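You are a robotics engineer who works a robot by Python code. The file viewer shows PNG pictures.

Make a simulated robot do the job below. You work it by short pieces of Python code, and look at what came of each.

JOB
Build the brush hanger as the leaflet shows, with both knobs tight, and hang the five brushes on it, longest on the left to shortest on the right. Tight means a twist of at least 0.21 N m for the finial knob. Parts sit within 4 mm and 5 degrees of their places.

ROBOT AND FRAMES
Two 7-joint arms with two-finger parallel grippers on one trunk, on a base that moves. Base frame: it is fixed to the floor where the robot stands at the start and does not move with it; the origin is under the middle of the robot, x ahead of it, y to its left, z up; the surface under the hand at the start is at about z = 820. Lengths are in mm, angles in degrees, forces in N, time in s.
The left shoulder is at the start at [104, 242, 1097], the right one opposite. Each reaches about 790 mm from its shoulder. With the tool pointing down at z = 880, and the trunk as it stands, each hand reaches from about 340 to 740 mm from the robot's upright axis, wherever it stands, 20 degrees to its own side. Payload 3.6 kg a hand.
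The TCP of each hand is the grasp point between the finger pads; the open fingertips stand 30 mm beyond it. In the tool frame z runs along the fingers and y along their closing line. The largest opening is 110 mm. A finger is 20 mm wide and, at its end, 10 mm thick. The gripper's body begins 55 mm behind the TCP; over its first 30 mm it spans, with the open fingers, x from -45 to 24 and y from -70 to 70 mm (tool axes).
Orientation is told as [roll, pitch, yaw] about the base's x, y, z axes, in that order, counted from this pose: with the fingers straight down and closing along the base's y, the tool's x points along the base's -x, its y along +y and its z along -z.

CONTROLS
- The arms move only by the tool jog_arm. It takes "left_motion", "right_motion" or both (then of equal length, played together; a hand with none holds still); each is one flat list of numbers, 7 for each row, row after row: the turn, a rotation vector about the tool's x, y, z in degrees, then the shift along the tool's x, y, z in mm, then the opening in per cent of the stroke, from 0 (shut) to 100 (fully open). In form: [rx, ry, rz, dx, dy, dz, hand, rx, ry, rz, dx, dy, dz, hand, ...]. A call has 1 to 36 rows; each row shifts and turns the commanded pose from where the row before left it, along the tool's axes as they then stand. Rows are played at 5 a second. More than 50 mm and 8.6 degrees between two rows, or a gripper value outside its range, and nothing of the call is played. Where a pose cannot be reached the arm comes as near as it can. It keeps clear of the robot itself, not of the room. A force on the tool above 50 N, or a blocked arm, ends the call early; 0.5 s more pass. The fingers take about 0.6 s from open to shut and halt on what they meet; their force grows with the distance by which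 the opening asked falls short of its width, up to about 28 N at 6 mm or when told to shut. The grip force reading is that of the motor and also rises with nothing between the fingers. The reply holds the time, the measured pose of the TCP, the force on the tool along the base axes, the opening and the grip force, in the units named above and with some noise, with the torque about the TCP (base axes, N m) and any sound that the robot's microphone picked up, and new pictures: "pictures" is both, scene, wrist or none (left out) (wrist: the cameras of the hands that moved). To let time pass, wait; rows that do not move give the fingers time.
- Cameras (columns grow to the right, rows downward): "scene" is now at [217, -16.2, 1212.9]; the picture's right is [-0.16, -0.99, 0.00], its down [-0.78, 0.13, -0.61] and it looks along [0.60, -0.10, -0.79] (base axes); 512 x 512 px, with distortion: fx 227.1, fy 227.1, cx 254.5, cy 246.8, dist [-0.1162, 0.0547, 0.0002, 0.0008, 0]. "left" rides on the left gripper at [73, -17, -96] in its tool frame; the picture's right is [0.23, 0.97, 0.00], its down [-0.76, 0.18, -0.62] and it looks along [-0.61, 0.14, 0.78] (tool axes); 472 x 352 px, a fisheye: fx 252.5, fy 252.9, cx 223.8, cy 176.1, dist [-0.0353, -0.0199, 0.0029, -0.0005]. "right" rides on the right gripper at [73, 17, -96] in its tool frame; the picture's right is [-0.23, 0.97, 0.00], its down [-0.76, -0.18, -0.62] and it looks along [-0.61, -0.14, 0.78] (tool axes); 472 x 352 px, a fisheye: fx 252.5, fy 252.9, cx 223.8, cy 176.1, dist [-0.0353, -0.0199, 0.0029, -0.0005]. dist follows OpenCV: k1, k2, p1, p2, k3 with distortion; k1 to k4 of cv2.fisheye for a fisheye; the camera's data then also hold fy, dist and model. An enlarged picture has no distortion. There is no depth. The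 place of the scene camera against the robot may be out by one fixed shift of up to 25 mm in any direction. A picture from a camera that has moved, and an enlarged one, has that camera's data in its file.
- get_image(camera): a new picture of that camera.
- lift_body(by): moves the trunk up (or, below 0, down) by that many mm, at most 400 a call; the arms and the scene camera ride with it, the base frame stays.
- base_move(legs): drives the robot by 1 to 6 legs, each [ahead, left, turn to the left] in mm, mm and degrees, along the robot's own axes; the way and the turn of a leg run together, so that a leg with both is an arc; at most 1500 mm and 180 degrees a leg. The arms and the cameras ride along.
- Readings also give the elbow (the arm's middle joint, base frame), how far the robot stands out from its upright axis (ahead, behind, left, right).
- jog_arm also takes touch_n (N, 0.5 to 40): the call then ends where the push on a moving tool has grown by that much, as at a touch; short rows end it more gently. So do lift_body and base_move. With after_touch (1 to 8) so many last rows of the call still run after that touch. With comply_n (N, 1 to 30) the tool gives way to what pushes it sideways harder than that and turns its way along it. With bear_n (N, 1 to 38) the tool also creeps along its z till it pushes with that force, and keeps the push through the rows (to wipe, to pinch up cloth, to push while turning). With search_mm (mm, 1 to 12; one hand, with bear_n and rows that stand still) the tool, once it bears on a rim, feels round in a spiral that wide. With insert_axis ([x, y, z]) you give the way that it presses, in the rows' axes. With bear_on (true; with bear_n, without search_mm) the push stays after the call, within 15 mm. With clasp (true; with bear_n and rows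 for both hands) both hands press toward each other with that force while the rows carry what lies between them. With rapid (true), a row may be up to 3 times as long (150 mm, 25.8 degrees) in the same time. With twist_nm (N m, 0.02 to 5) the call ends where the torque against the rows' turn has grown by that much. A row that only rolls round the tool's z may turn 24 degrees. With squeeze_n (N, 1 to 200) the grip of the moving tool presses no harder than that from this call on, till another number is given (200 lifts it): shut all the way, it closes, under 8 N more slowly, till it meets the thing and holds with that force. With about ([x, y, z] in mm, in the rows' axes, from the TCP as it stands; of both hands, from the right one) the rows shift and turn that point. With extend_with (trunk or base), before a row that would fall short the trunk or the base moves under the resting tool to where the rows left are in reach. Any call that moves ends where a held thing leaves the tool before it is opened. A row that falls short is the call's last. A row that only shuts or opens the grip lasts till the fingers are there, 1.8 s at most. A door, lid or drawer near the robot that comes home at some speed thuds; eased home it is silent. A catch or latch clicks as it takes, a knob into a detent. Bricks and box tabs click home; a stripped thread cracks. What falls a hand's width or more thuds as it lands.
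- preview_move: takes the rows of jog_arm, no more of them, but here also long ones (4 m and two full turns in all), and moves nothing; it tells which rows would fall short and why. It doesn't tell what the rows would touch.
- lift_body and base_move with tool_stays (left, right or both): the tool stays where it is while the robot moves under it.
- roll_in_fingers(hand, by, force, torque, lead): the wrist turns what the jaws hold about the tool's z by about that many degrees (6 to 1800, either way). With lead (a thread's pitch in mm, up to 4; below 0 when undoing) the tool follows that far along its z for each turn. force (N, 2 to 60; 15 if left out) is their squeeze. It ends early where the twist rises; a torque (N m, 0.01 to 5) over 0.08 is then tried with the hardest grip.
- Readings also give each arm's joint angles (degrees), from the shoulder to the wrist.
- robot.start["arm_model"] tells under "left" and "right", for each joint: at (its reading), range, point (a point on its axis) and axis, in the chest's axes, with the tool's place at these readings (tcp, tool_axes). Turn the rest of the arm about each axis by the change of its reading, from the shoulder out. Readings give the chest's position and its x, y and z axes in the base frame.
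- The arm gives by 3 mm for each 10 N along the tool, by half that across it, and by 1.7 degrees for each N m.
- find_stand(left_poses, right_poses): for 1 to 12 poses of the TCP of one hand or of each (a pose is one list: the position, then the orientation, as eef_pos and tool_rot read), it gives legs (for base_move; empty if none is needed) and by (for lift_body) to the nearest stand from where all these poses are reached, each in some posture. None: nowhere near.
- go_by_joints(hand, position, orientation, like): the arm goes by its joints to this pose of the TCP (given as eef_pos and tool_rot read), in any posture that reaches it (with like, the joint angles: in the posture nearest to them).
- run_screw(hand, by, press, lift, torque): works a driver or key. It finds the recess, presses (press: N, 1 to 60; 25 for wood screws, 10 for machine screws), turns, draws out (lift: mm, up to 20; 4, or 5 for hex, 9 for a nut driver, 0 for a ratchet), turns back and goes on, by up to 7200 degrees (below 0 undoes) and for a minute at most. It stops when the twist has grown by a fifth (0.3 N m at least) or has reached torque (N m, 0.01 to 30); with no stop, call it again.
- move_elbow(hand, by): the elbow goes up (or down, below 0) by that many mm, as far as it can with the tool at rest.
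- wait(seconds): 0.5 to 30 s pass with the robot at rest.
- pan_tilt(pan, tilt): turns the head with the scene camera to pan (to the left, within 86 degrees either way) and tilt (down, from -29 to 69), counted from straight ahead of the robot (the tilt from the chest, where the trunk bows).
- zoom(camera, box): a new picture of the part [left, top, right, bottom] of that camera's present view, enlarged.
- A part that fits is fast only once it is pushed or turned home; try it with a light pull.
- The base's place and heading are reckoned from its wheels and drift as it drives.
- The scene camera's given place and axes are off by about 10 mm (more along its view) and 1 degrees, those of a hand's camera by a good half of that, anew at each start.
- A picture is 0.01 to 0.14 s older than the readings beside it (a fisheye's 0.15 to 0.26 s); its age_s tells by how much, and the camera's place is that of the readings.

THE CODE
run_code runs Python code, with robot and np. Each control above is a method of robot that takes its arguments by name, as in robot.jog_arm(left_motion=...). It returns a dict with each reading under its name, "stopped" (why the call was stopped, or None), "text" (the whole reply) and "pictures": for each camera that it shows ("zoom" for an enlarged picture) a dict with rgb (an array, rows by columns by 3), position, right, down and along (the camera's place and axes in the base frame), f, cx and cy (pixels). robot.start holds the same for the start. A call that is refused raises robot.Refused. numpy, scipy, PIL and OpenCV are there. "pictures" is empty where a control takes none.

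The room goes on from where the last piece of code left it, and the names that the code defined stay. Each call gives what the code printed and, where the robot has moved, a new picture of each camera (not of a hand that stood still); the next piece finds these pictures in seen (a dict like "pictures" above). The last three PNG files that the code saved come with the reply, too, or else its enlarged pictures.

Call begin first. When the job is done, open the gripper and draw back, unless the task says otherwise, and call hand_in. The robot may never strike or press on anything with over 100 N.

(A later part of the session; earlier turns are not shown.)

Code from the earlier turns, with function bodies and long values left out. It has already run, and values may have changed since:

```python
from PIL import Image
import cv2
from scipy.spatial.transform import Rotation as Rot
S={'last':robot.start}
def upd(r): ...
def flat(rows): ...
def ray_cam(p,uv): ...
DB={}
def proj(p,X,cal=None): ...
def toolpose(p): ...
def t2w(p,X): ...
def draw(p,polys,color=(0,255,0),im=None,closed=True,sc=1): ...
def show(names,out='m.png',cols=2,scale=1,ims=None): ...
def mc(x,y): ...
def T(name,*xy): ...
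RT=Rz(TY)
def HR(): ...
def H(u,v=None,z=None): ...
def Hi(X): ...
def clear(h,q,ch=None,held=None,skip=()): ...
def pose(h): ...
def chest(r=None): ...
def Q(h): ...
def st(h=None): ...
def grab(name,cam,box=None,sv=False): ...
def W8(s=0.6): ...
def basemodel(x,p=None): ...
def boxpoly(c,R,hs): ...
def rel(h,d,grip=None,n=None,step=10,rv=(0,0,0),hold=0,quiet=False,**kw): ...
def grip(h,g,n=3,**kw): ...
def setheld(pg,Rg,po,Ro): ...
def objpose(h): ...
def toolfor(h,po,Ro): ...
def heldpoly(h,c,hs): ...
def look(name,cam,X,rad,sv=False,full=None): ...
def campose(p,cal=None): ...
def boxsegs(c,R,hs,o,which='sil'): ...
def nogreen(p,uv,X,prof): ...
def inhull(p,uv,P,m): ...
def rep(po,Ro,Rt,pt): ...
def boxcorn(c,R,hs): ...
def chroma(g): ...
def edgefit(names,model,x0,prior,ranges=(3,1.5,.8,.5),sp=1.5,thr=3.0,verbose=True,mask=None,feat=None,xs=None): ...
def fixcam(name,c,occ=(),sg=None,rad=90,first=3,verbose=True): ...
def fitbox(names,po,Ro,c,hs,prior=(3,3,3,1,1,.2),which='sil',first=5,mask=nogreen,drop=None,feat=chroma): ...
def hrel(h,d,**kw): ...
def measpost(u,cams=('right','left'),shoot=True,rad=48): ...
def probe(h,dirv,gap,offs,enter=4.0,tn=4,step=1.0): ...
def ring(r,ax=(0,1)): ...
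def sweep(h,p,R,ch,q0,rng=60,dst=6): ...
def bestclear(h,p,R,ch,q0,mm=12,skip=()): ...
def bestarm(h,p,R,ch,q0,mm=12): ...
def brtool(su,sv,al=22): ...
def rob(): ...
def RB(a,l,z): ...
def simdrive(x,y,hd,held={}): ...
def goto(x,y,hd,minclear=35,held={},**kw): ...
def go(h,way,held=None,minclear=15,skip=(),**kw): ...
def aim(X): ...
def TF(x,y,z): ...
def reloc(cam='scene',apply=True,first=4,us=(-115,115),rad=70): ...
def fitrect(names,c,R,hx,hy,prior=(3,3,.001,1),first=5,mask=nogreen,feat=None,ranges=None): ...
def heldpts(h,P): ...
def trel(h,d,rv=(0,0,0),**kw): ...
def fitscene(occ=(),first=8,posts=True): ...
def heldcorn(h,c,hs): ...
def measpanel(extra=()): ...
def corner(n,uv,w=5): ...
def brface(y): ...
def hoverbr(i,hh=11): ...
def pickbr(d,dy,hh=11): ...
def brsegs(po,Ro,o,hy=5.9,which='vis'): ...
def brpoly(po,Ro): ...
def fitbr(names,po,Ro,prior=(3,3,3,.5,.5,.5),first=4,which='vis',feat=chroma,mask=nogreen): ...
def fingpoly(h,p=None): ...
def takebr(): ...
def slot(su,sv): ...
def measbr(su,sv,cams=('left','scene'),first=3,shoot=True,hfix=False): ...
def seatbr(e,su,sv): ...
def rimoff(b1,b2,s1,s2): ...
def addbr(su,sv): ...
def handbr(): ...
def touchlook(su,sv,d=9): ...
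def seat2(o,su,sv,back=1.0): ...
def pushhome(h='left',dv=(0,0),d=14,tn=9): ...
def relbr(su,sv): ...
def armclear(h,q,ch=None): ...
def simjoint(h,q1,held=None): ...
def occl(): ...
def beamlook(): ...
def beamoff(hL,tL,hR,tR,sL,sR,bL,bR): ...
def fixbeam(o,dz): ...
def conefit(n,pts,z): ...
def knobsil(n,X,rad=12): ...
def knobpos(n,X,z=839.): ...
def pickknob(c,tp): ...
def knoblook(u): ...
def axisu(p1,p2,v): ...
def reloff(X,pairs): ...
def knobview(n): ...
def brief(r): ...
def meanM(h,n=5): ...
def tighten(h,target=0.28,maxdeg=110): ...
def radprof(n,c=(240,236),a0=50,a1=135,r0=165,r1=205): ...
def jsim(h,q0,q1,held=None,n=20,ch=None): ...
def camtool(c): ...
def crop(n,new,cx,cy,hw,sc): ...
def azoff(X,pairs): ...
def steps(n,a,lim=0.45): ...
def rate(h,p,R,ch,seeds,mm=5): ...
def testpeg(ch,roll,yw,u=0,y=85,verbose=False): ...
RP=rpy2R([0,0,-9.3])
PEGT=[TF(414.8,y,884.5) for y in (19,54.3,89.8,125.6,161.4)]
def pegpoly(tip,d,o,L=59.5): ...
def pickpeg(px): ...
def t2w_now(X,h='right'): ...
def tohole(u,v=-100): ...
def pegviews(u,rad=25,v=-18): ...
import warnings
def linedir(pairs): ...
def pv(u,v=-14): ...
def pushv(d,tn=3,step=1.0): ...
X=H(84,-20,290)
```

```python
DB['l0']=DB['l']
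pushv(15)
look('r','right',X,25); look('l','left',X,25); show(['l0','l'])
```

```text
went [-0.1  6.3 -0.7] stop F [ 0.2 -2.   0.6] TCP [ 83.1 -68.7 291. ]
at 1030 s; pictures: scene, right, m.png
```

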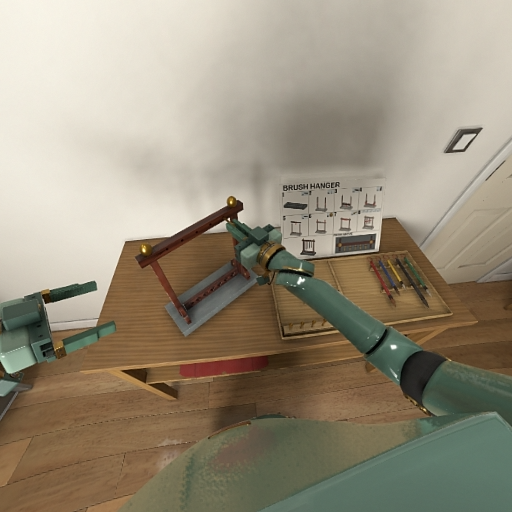

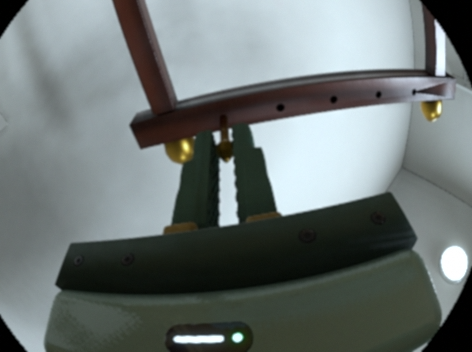

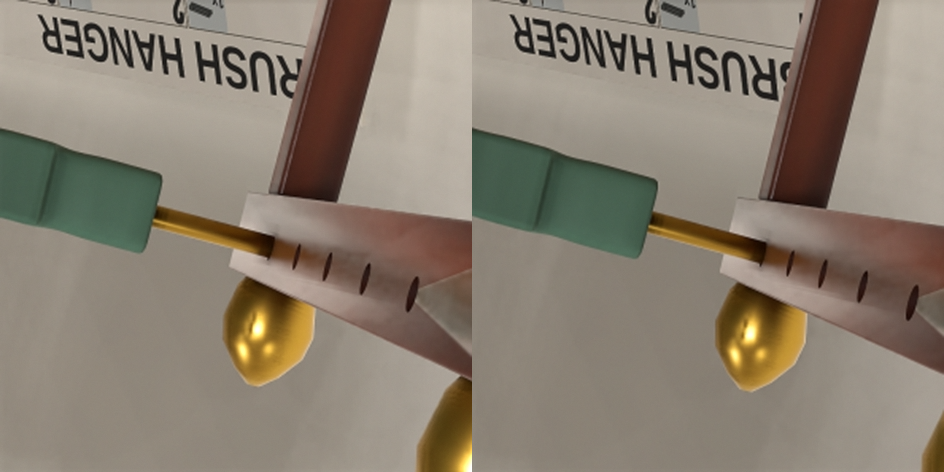

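```python
DB['l1']=DB['l']
pushv(-5.5,tn=4); look('l2','left',X,25)
pushv(-4,tn=2.5); look('l3','left',X,25)
show(['l0','l1','l2','l3'])
```

```text
went [ 2.6 -4.   1.3] free F [0.1 0.3 0.1] TCP [ 85.7 -72.7 292.3]
went [-2.6 -3.8 -0.9] free F [0.2 0.1 0.6] TCP [ 83.1 -76.5 291.4]
at 1034 s; pictures: scene, right, m.png
```

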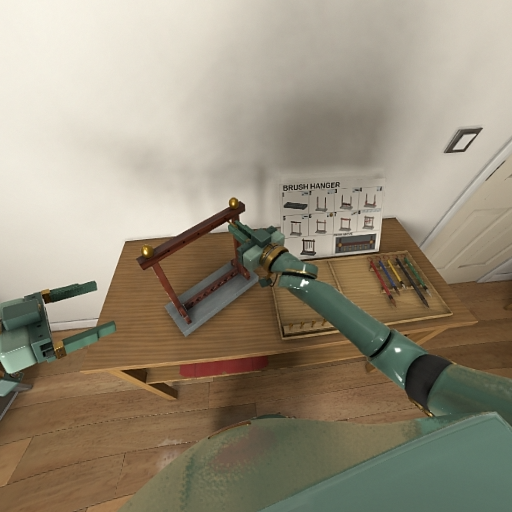

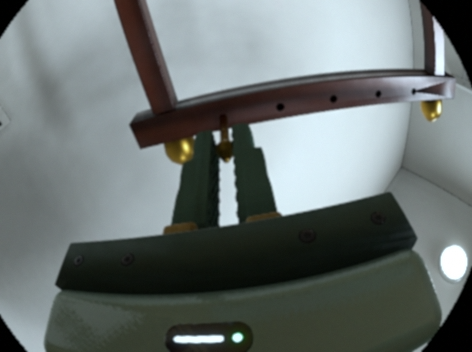

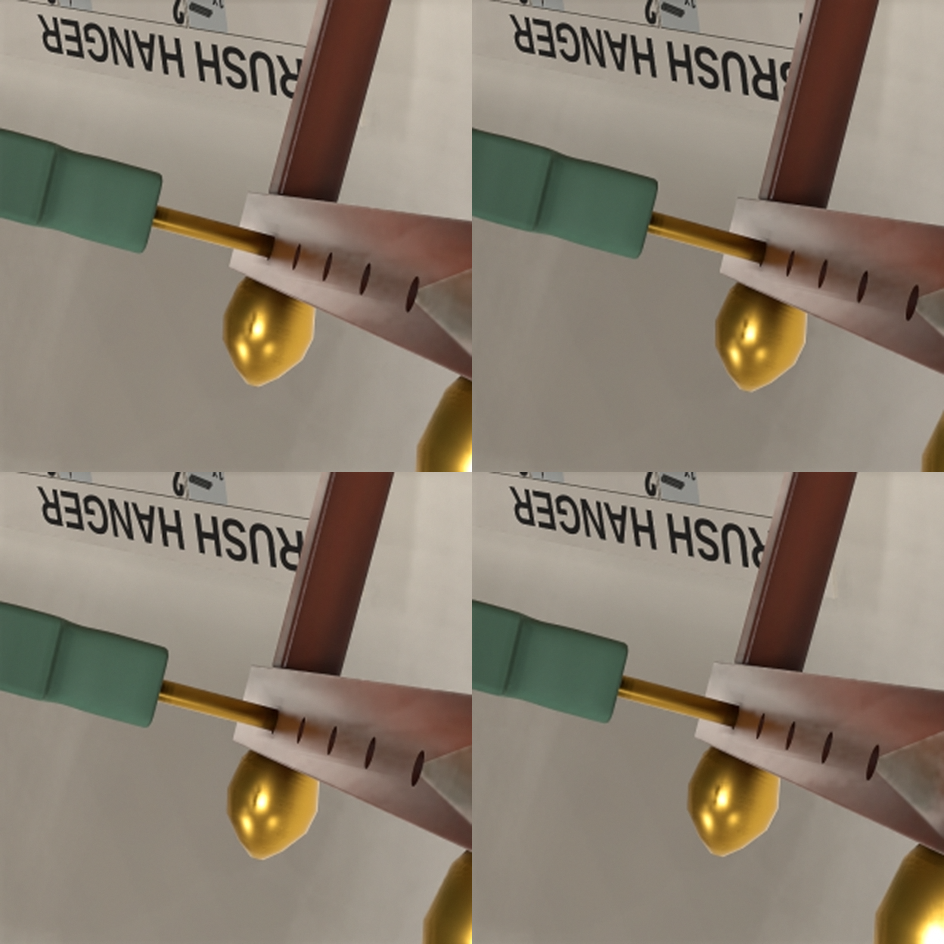

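```python
pushv(-3,tn=2); look('l4','left',X,25)
pushv(-3,tn=2); look('l5','left',X,25)
show(['l4','l5'])
```

```text
went [ 0.6 -2.3 -0.6] free F [ 0.9  0.  -0.9] TCP [ 83.7 -78.8 290.8]
went [-0.  -5.3  0.4] free F [-0.3  0.2  0.4] TCP [ 83.7 -84.1 291.2]
at 1037 s; pictures: scene, right, m.png
```

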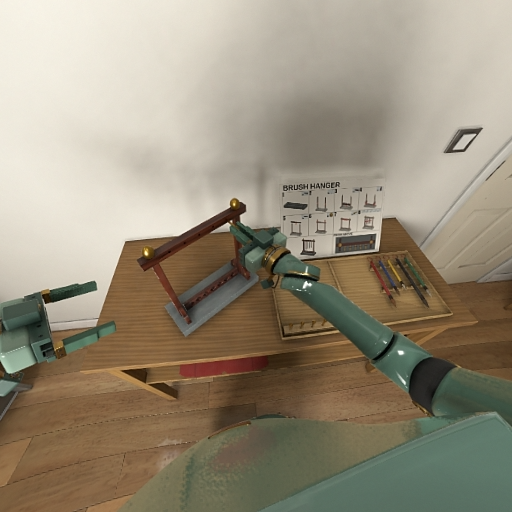

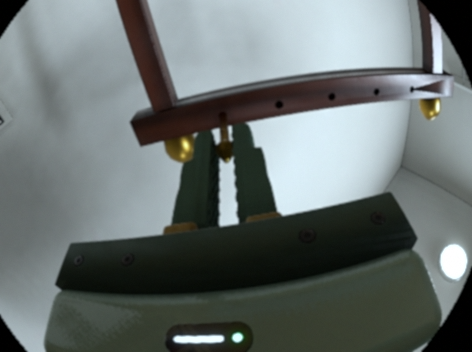

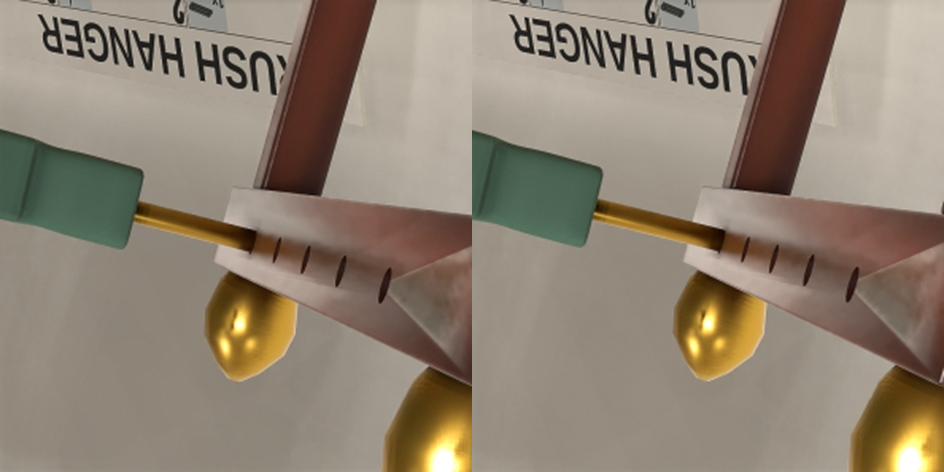

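```python
pushv(8.5,tn=2.5); look('l','left',X,25); show(['l0','l'])
def backR(tilt,flip=False):
    z=HR()@[np.sin(np.radians(tilt)),0,-np.cos(np.radians(tilt))]; y=HR()@[0,1.,0]*(-1 if flip else 1); return np.c_[np.cross(y,z),y,z]
def backP(ug,tilt,back=0,ztip=282): R=backR(tilt); return H(ug,0,ztip)-R[:,2]*(30+back)
print(backR(25).T@HR())
for ug in (59,17,-25,-63):
    for tilt in (0,15,25,35):
        R=backR(tilt); b=rate('left',backP(ug,tilt),R,chest(),[[60,20,-60,80,120,-100,0],[40,30,-30,90,130,-110,-20]],mm=3)
        print(ug,tilt,b, None if b is None else clear('left',b[2],skip=('beam','postL','postR')))
```

```text
went [-0.1  9.7  0. ] free F [0.4 0.2 0.7] TCP [ 83.5 -74.4 291.2]
[[-0.91 -0.   -0.42]
 [-0.    1.    0.  ]
 [ 0.42 -0.   -0.91]]
59 0 None None
59 15 ((127, 'fore-knobL'), 14, [80, -9, -79, 32, 105, -87, 1]) (np.float64(54.6), 'hand-knobL')
59 25 ((107, 'fore-knobL'), 25, [76, 2, -78, 50, 100, -77, 3]) (np.float64(29.9), 'hand-knobL')
59 35 ((78, 'wrist-knobL'), 33, [80, 10, -92, 61, 106, -55, -2]) (np.float64(10.7), 'hand-knobL')
17 0 None None
17 15 ((118, 'wrist-knobL'), 27, [79, 4, -82, 54, 106, -88, 11]) (np.float64(29.5), 'hand-knobL')
17 25 ((94, 'wrist-knobL'), 35, [77, 12, -83, 65, 103, -75, 8]) (np.float64(4.9), 'hand-knobL')
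17 35 ((70, 'wrist-knobL'), 41, [71, 18, -78, 72, 96, -65, 4]) (np.float64(-9.7), 'hand-knobL')
-25 0 ((124, 'fore-knobL'), 23, [78, 0, -76, 48, 107, -112, 19]) (np.float64(60.8), 'hand-knobL')
-25 15 ((105, 'wrist-knobL'), 37, [82, 14, -89, 67, 109, -84, 14]) (np.float64(32.2), 'hand-knobL')
-25 25 ((89, 'wrist-knobL'), 44, [80, 21, -89, 76, 104, -71, 10]) (np.float64(16.5), 'hand-knobL')
-25 35 ((71, 'wrist-knobL'), 49, [69, 26, -77, 82, 95, -66, 6]) (np.float64(2.6), 'hand-knobL')
-63 0 ((117, 'wrist-knobL'), 33, [81, 10, -86, 62, 114, -106, 22]) (np.float64(37.0), 'hand-knobL')
-63 15 ((102, 'wrist-knobL'), 44, [78, 21, -83, 77, 106, -88, 17]) (np.float64(26.5), 'hand-knobL')
-63 25 ((90, 'wrist-knobL'), 51, [75, 28, -83, 84, 101, -75, 12]) (np.float64(9.3), 'hand-knobL')
-63 35 ((80, 'wrist-knobL'), 55, [68, 32, -75, 89, 96, -67, 6]) (np.float64(9.4), 'hand-knobL')
at 1040 s; pictures: scene, right, m.png
```

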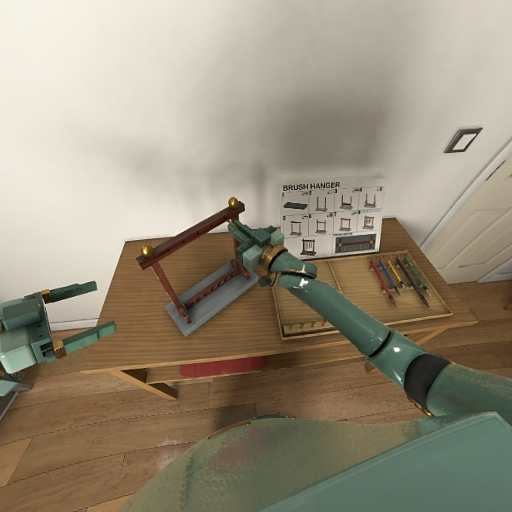

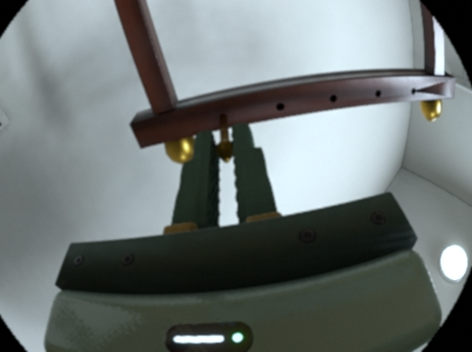

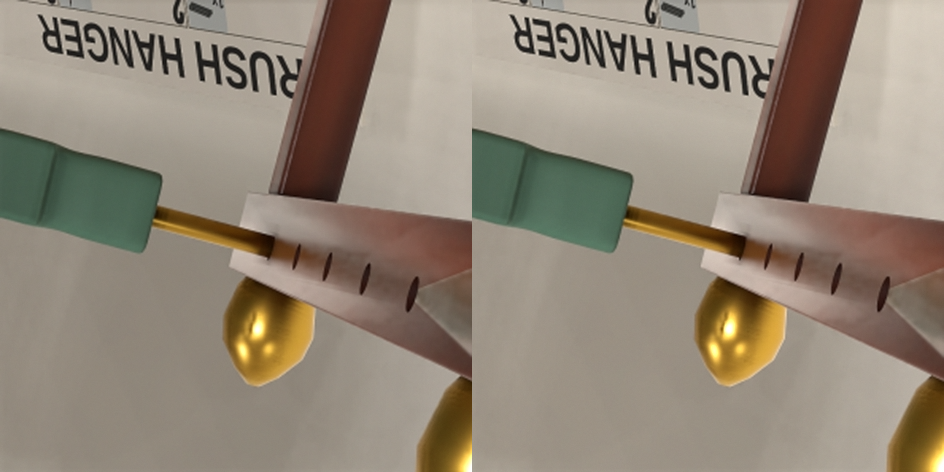

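```python
PLV,RLV=pose('left')
def toback(ug,tilt=20):
    R=backR(tilt)
    way=[(H(-230,-40,440),backR(45)),(backP(ug,tilt)+[0,0,130],R),(backP(ug,tilt)+[0,0,32],R)]
    go('left',way,grip=45,minclear=10)
    W8(); look('a','left',H(ug,0,298),45)
    show(['a'],ims=[draw('a',[t2w('a',[[0,0,20],[0,0,70]]),H(np.array([[ug-40,-11,298.5],[ug+40,-11,298.5],[ug+40,11,298.5],[ug-40,11,298.5]]))])],scale=1.5)
toback(55)
```

```text
plan clear (61.8, 'hand-knobL') marg 20
left [ 656.4  265.6 1191.8] rot [  0.1 -19.9 -63.6] F [-0.6, 0.8, -0.5] M [0.03, -0.02, 0.01] open 50.0 gf 0.1 q [ 75  -3 -65  48  95 -94   9]
at 1045 s; pictures: scene, right, left, m.png
```

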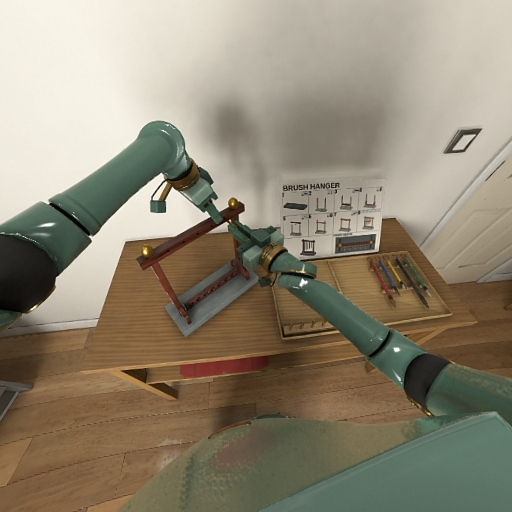

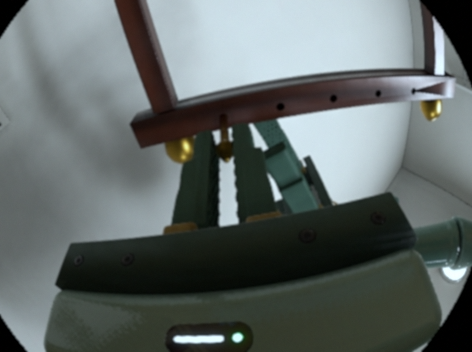

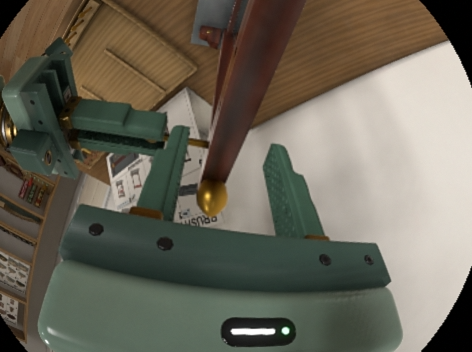

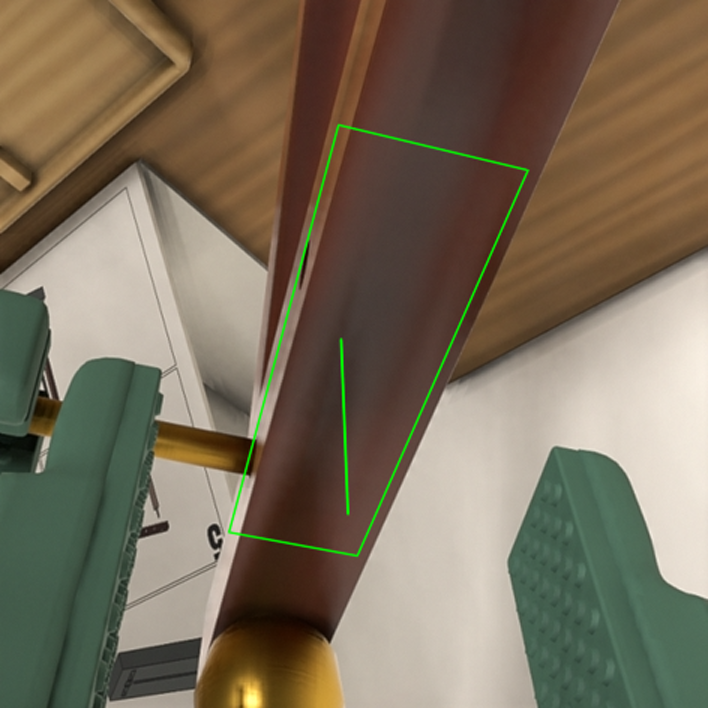

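```python
def gripbeam(v=1.5):
    c=Hi(toolpose(DB['a'])[0]); print(c)
    r=hrel('left',[0,v-c[1],-32],step=5,touch_n=4); assert not r['stopped']
    r=grip('left',0,squeeze_n=200); b=W8(); print('left F',np.array(b['left_mean force'])@HR(),'right F',np.array(b['right_mean force'])@HR())
gripbeam()
X=H(84,-20,290)
look('s0','scene',X,30)
pushv(14,tn=8)
b=S['last']; print('left F',np.array(b['left_mean force'])@HR())
look('s1','scene',X,30); look('r','right',X,25); look('l','left',X,25); show(['s0','s1','r','l'])
```

```text
[ 44.83   0.24 341.97]
left [ 657.5  265.6 1159.3] rot [  0.3 -19.9 -63.4] F [0.9, 0.0, -1.0] M [0.04, -0.03, -0.02] open 50.0 gf 0.0 q [ 72  -4 -65  44  92 -90   5]
left [ 656.8  265.8 1159.3] rot [ -0.2 -19.9 -63.5] F [-0.9, 0.3, -0.2] M [-0.07, 0.11, -0.1] open 21.2 gf 28.1 q [ 72  -4 -65  44  92 -90   5]
left F [-0.08 -0.51  0.01] right F [ 0.39 -0.25 -0.26]
went [-0.8  2.6 -0.4] stop F [-0.5 -1.1 -0.2] TCP [ 83.1 -71.2 291. ]
left F [ 0.97  0.86 -0.11]
at 1051 s; pictures: scene, right, left, m.png
```

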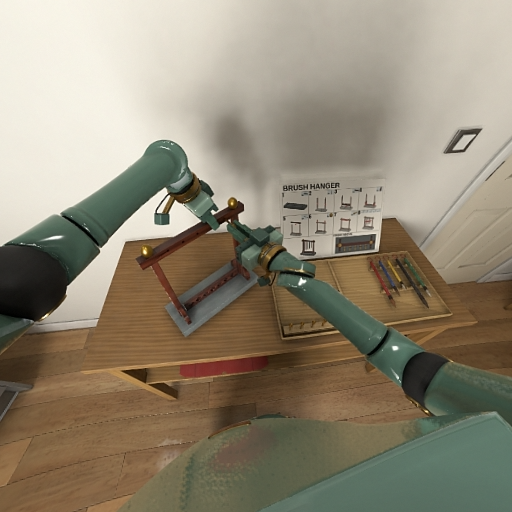

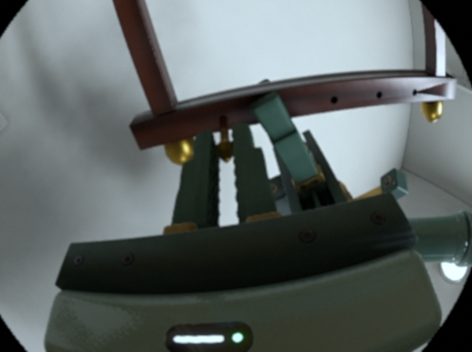

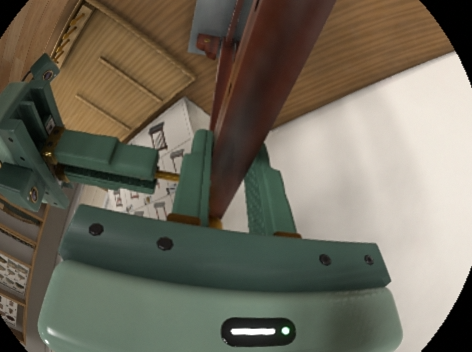

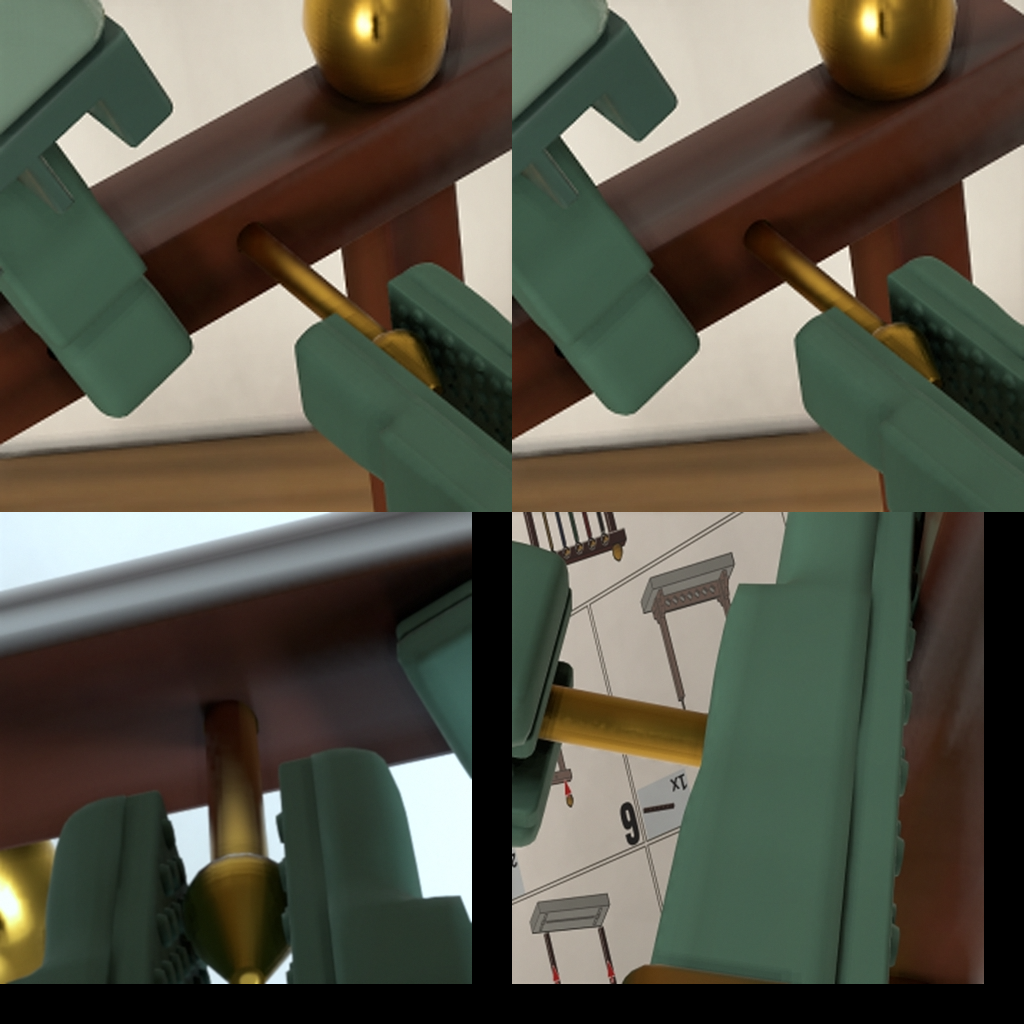

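```python
def press(nmax=20,lim=20,d=1.0):
    log=[]; a=pose('right')[0]
    for i in range(nmax):
        r=upd(robot.jog_arm(right_motion=flat([[0,0,0,0,0,d,0]])))
        ex=[l for l in r['text'].split('\n') if any(w in l for w in ['sound','heard','click','crack','thud'])]
        F=np.array(r['right_contact_force'])@HR(); log.append((round(float((pose('right')[0]-a)@HR()[:,1]),1),F.round(1).tolist()))
        if ex: print(i,ex)
        if r['stopped'] or -F[1]>lim: break
    for l in log: print(l)
press(12,18)
look('s1','scene',X,30); look('r','right',X,25); show(['s1','r'])
```

```text
(0.6, [-2.2, -4.4, -0.4])
(0.7, [-1.0, -3.8, -0.1])
(2.2, [-0.8, -5.0, -0.2])
(2.6, [-0.3, -7.6, 0.9])
(2.4, [-0.7, -8.7, -0.2])
(2.9, [-0.8, -9.1, 2.5])
(3.8, [-0.8, -10.4, 1.0])
(4.1, [-0.3, -11.2, 2.0])
(5.2, [-0.7, -13.5, 3.3])
(6.1, [0.6, -13.5, 2.2])
(7.1, [0.7, -14.5, 2.9])
(7.6, [0.4, -14.9, 4.6])
at 1056 s; pictures: scene, right, m.png
```

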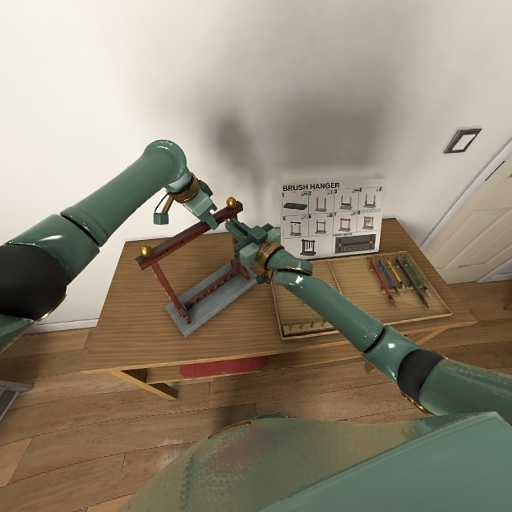

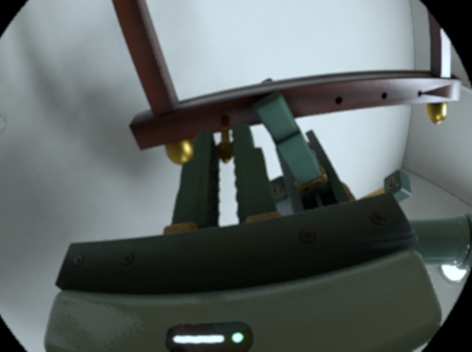

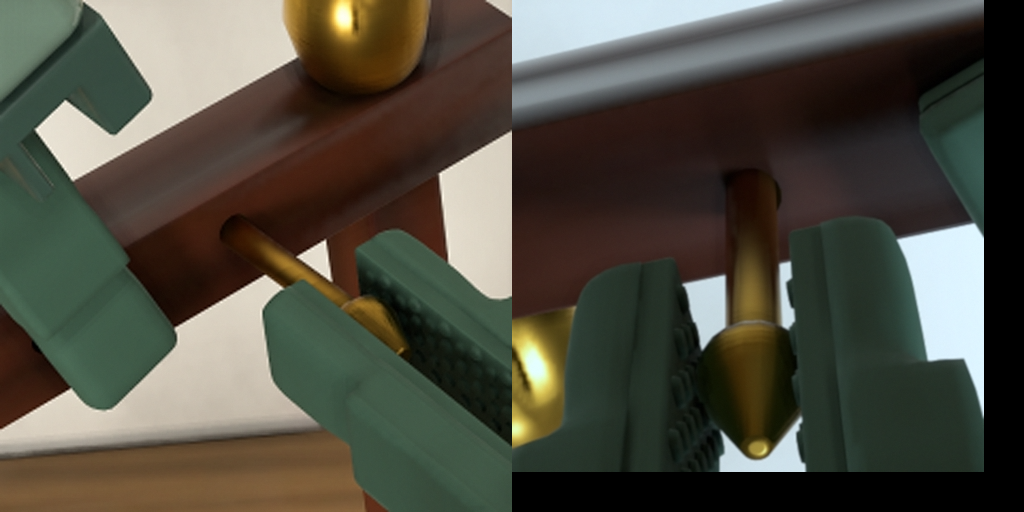

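```python
d=linedir([((236,232),(403,351)),((753,197),(758,447))])
x=reloff(H(84,-35,287),[((236,232),(403,351)),((753,197),(758,447))])
b=W8(); print('L',np.array(b['left_mean force'])@HR(),'R',np.array(b['right_mean force'])@HR(),np.array(b['right_moment'])@HR()); st('left'); st('right')
print(pose('right')[1].T@HR())
pushv(-9,tn=40,step=3); b=S['last']; print('L',np.array(b['left_mean force'])@HR())
look('s1','scene',X,30); look('r','right',X,25); show(['s1','r'])
```

```text
dir: u -1.3 deg, z -3.1 deg res [ 0. -0.]
offset uvz [-1.07 50.46 -3.17] res [0.19, 0.19]
L [ 2.24 10.67  0.24] R [  0.39 -14.22   4.67] [ 0.09  0.05 -0.04]
left [ 660.6  268.9 1159.8] rot [ -0.7 -19.9 -62.8] F [10.3, 2.8, -0.2] M [-0.15, 0.23, -0.01] open 21.2 gf 28.3 q [ 72  -4 -64  43  92 -90   4]
right [ 617.4  201.6 1142.8] rot [-165.6  -89.8 -168. ] F [-12.4, -6.2, 4.5] M [0.09, -0.06, -0.04] open 10.1 gf 28.3 q [ 13  18 -29  96  -5  -9  31]
[[ 0.  0. -1.]
 [-1. -0. -0.]
 [-0.  1.  0.]]
went [-0.5 -4.3  0.9] free F [1.6 2.1 3.8] TCP [ 83.7 -66.9 292.9]
L [-0.07 -1.99 -0.29]
at 1058 s; pictures: scene, m.png
```

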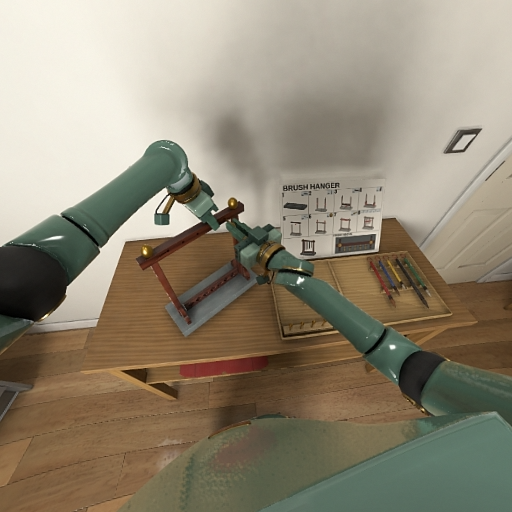

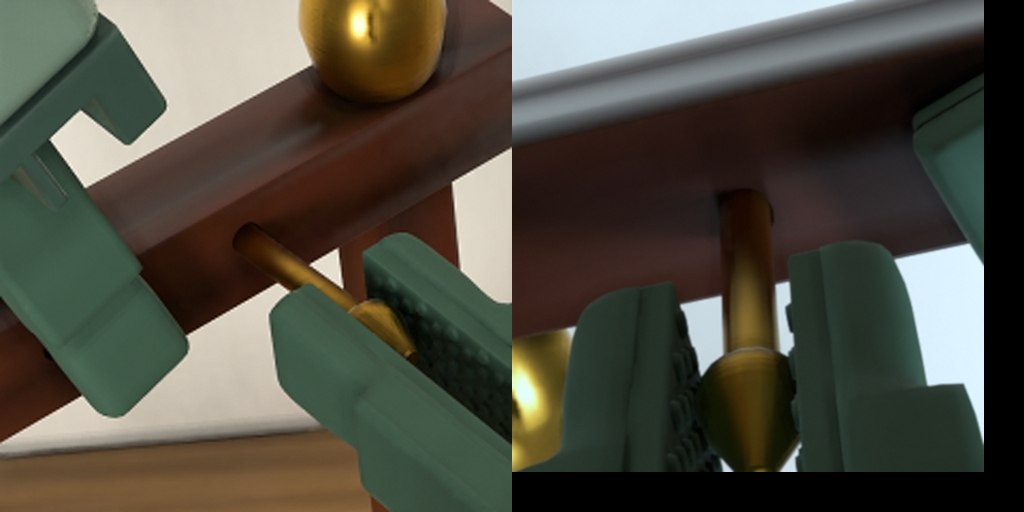

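```python
crop('l3x' if 'l3x' in DB else 'l5','tmp',200,100,100,1)
grab('f','scene'); 
LP=TF(698,0,825); LN=RT@np.array([-np.cos(np.radians(30)),0,np.sin(np.radians(30))]); LU=RT@np.array([np.sin(np.radians(30)),0,np.cos(np.radians(30))]); LRt=RT@np.array([0,-1.,0])
def leafrect(name,c,hw,N=1000,cam='scene'):
    C=LP+LRt*c[0]+LU*c[1]; p=look(name,cam,C,hw*1.25)
    g=np.linspace(-hw,hw,N); A,B=np.meshgrid(g,-g); P=C+A[...,None]*LRt+B[...,None]*LU
    uv=proj(p,P.reshape(-1,3)).reshape(N,N,2).astype(np.float32)
    return cv2.remap(np.ascontiguousarray(p['rgb']),uv[...,0],uv[...,1],cv2.INTER_CUBIC)
im=leafrect('lf',(130,135),70); Image.fromarray(im).save('m.png')
```

```text
at 1058 s; pictures: m.png
```

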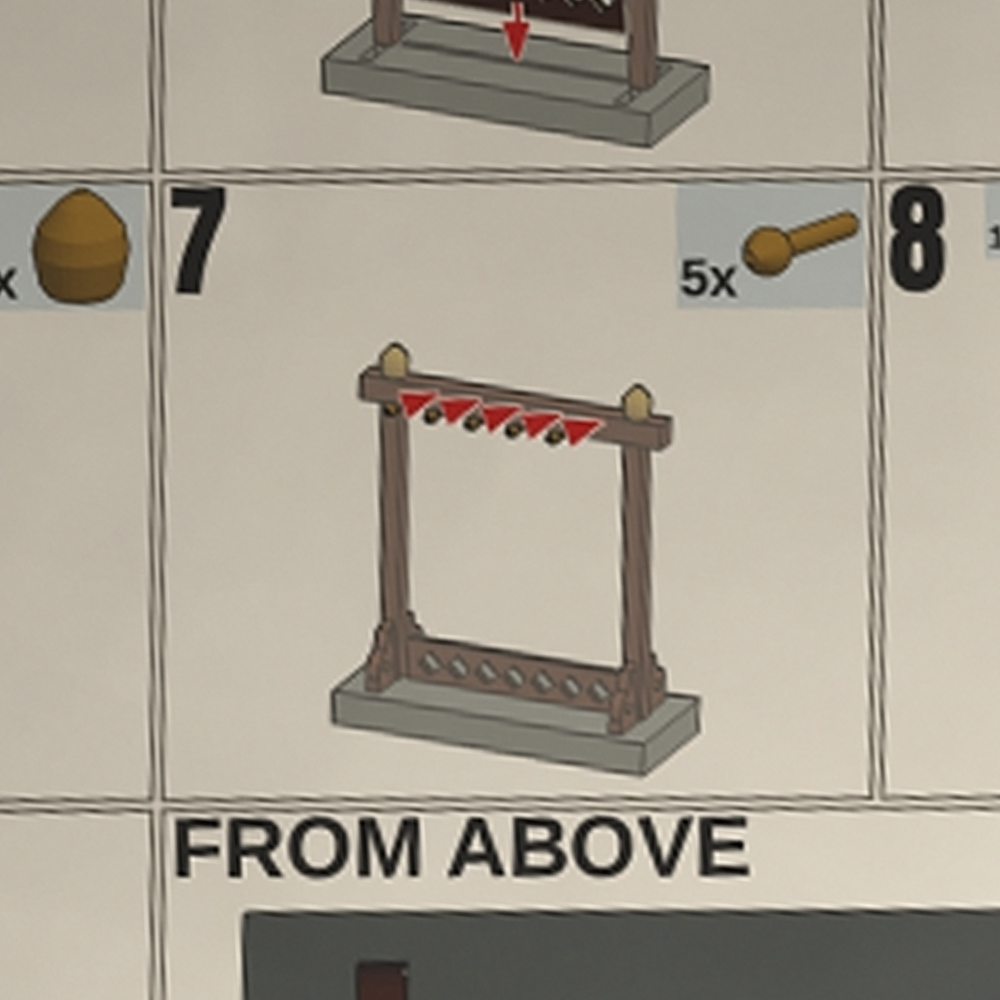

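```python
def rotabout(h,piv_tool,rv_world,n=1,**kw):
    p,R=pose(h); c=p+R@np.array(piv_tool,float); dR=Rot.from_rotvec(np.radians(rv_world)).as_matrix()
    return rel(h,(c+dR@(p-c))-p,rv=rv_world,n=n,quiet=True,**kw)
for i in range(3):
    rotabout('right',[1.2,0,60],-HR()[:,0]*3,n=2,hold=1); b=W8(); print('R',(np.array(b['right_mean force'])@HR()).round(1),'L',(np.array(b['left_mean force'])@HR()).round(1))
print(pose('right')[1].T@HR())
look('s1','scene',X,30); look('r','right',X,25); show(['s1','r'])
```

```text
R [0.4 1.9 2. ] L [-0.  -1.9 -0.3]
R [0.4 1.4 0.7] L [ 0.6 -1.8  0.2]
R [ 0.2 -0.4 -1.1] L [ 0.6 -0.6  0.3]
[[-0.   -0.16 -0.99]
 [-1.    0.    0.  ]
 [ 0.    0.99 -0.16]]
at 1063 s; pictures: scene, right, m.png
```

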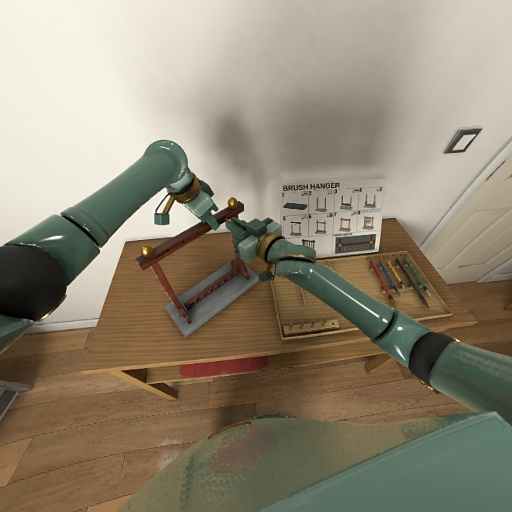

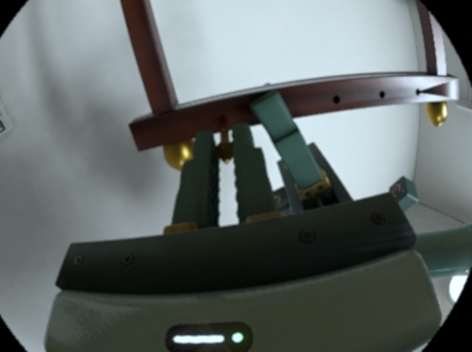

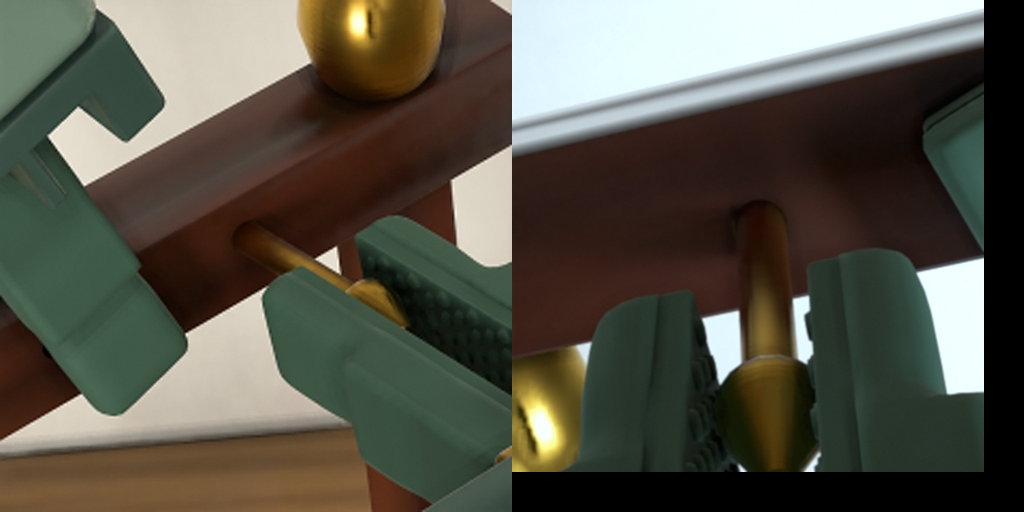

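```python
d=linedir([((247,238),(406,326)),((761,225),(770,470))])
DPG=HR()@np.array([0,np.cos(np.radians(12)),-np.sin(np.radians(12))])
def press(nmax=20,lim=10,d=1.0):
    log=[]; a=pose('right')[0]; dt=pose('right')[1].T@DPG*d
    for i in range(nmax):
        r=upd(robot.jog_arm(right_motion=flat([[0,0,0,*dt,0]])))
        ex=[l for l in r['text'].split('\n') if any(w in l for w in ['sound','heard','click','crack','thud'])]
        F=np.array(r['right_contact_force'])@HR(); log.append((round(float((pose('right')[0]-a)@DPG),1),F.round(1).tolist()))
        if ex: print(i,ex)
        if r['stopped'] or -F[1]>lim: break
    print(log)
press(14,9)
look('s1','scene',X,30); look('r','right',X,25); show(['s1','r'])
```

```text
dir: u -0.4 deg, z -12.0 deg res [-0.  0.]
[(0.6, [0.5, -0.7, -0.1]), (3.4, [0.4, 0.6, -0.1]), (3.5, [1.4, -0.7, -0.9]), (5.1, [0.2, 0.4, 0.4]), (5.5, [1.3, -0.2, 1.7]), (7.3, [1.7, -0.3, 1.7]), (8.0, [0.6, -0.6, 2.4]), (8.4, [0.6, -1.4, 1.0]), (8.8, [0.1, -2.3, 0.9]), (9.8, [0.7, -2.8, 2.4]), (10.6, [0.8, -3.4, 1.9]), (10.9, [0.7, -5.9, 2.3]), (11.2, [0.2, -6.3, 3.8]), (11.5, [-0.0, -8.4, 2.7])]
at 1069 s; pictures: scene, right, m.png
```

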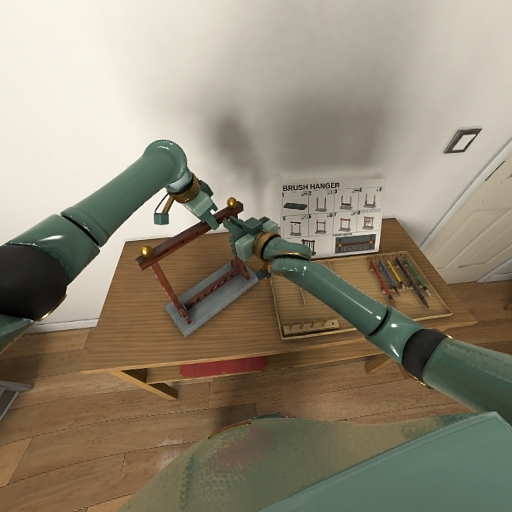

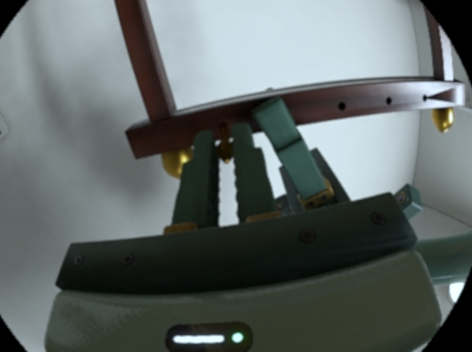

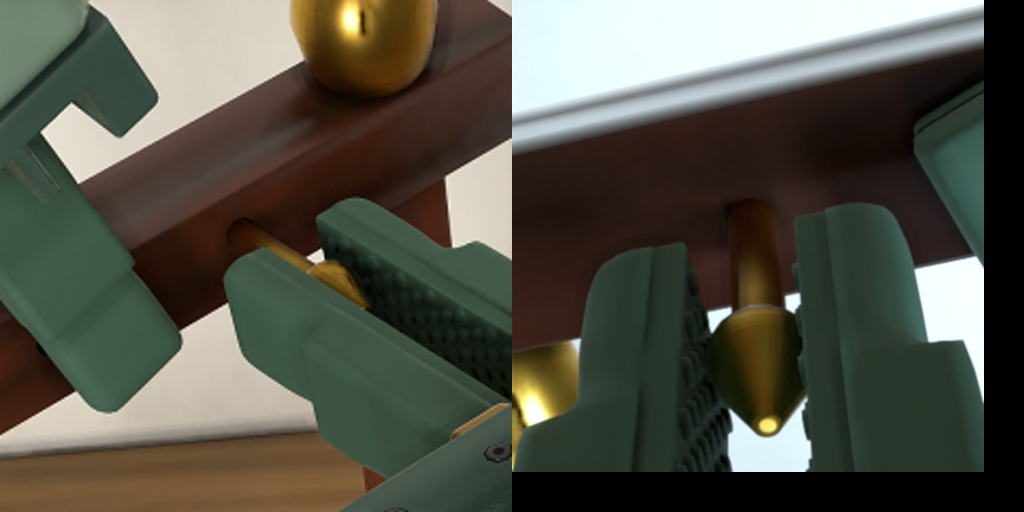

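```python
x=reloff(H(84,-30,292),[((242,235),(367,305)),((755,222),(767,426))])
press(2,14)
rel('right',-DPG*5,n=2,quiet=True); b=W8(); print('R',(np.array(b['right_mean force'])@HR()).round(1),'L',(np.array(b['left_mean force'])@HR()).round(1))
look('s1','scene',X,30); look('r','right',X,25); show(['s1','r'])
```

```text
offset uvz [ 0.15 40.14 -9.13] res [0.15, 0.15]
[(0.8, [-0.7, -9.9, 4.6]), (1.3, [-0.8, -13.0, 5.6])]
R [ 0.9 -2.7  1.4] L [0.1 2.7 0. ]
at 1071 s; pictures: scene, m.png
```

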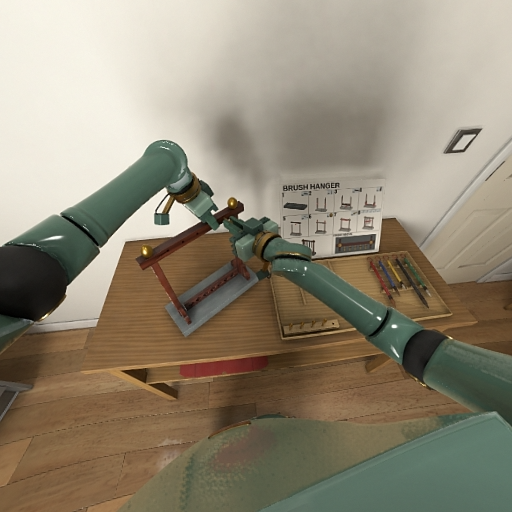

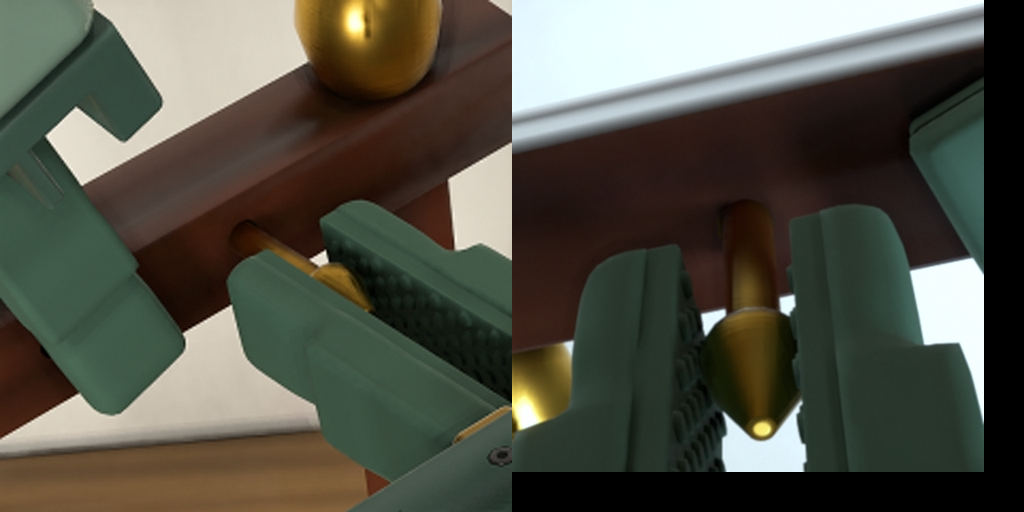

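```python
for i in range(4):
    rel('right',-DPG*1,n=1,quiet=True); b=W8(); print('R',(np.array(b['right_mean force'])@HR()).round(1),'L',(np.array(b['left_mean force'])@HR()).round(1))
look('s2','scene',X,30)
press(8,6)
rel('right',-DPG*2,n=1,quiet=True); b=W8(); print('R',(np.array(b['right_mean force'])@HR()).round(1))
print('TCP',Hi(pose('right')[0]))
grip('right',22); W8(); look('s1','scene',X,30); show(['s2','s1'])
```

```text
R [ 0.2 -2.6  1.5] L [ 0.5  1.7 -0. ]
R [0.5 0.1 1.6] L [-0.  -0.5  0.1]
R [0.4 2.  0.3] L [-0.4 -2.1  0.1]
R [ 0.3  1.8 -0. ] L [-0.1 -2.5 -0.2]
[(0.2, [-0.5, 1.1, 1.1]), (0.6, [0.6, -2.2, 1.8]), (2.3, [-0.1, -1.4, 2.1]), (5.0, [0.1, -3.7, 1.1]), (5.3, [-1.4, -4.6, 2.4]), (3.3, [0.5, -5.3, 2.8]), (3.6, [-0.6, -7.4, 4.5])]
R [-0.3 -6.2  2.3]
TCP [ 83.47 -57.42 299.16]
right [ 621.2  204.8 1150.8] rot [  0.8 -81.1  25.2] F [0.4, 0.1, -0.5] M [-0.01, 0.01, 0.01] open 24.0 gf 0.0 q [ 18  22 -35 100   6 -27  35]
at 1082 s; pictures: scene, right, m.png
```

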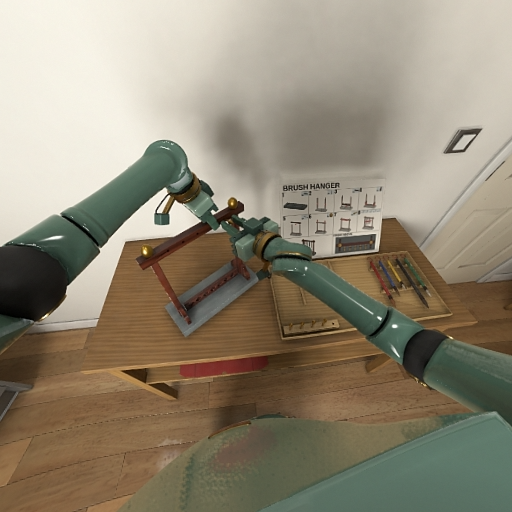

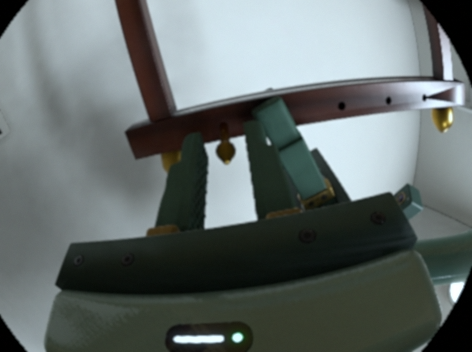

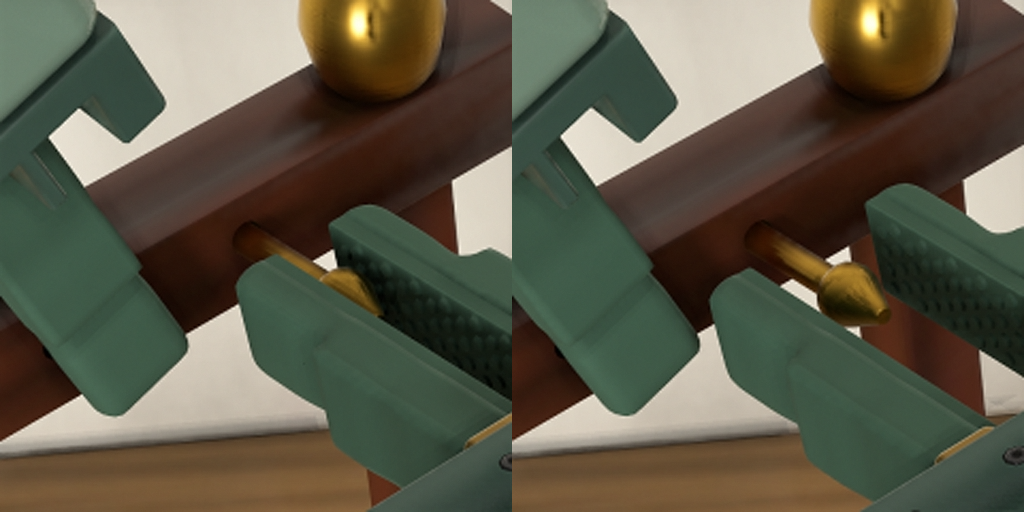

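```python
rel('right',-DPG*60,step=15)
grip('left',45); hrel('left',[0,0,45],step=15)
def leaveback():
    go('left',[(pose('left')[0]+[0,0,80],pose('left')[1]),(H(-230,-40,440),backR(45)),(PLV,RLV)],grip=100)
leaveback()
def hoverpeg(i):
    go('right',[(H(min(Hi(pose('right')[0])[0],84),-150,305),pose('right')[1]),(PEGT[i]+[0,0,125],RP),(PEGT[i]+[0,0,42],RP)],grip=24,skip=('pegs',)); W8()
    look('a','right',PEGT[i]-[0,0,15],25); look('l','left',H(84,-20,290),25)
    show(['a','l'],ims=[draw('a',[t2w('a',[[0,0,0],[0,0,90]]),t2w('a',[[0,0,toolpose(DB['a'])[0][2]-884.5]])]),DB['l']['rgb']])
hoverpeg(1)
```

```text
right [ 570.7  178.8 1162.8] rot [  0.8 -81.1  25.2] F [-0.4, 0.8, -0.4] M [0.01, -0.03, 0.02] open 24.0 gf 0.0 q [  9  28 -31 113   7 -30  37]
left [ 657.9  266.5 1158.8] rot [ -0.6 -19.9 -63.2] F [-0.5, -0.5, 0.5] M [-0.01, 0.01, 0.0] open 49.9 gf 0.2 q [ 72  -4 -65  43  92 -90   4]
left [ 658.2  267.1 1205. ] rot [ -0.5 -19.9 -63.3] F [0.3, -0.8, -0.5] M [-0.01, 0.0, 0.0] open 49.9 gf 0.1 q [ 76  -3 -63  46  96 -96   9]
plan clear (94.8, 'hand-knobL') marg 20
left [ 456.1  521.5 1168.1] rot [ -8.5 -66.7 -55.8] F [-0.2, -0.1, -0.3] M [-0.02, 0.02, -0.01] open 109.7 gf 0.1 q [ -1  58 -14 118 119 -48 -42]
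plan clear (126.5, 'hand-tray') marg 17
right [418.4 -12.1 925.9] rot [ 0.   0.1 -9.4] F [-0.6, 0.6, -0.6] M [0.02, 0.01, 0.0] open 26.2 gf 0.1 q [   7   38  -28   96   68 -100   66]
at 1097 s; pictures: scene, right, left, m.png
```

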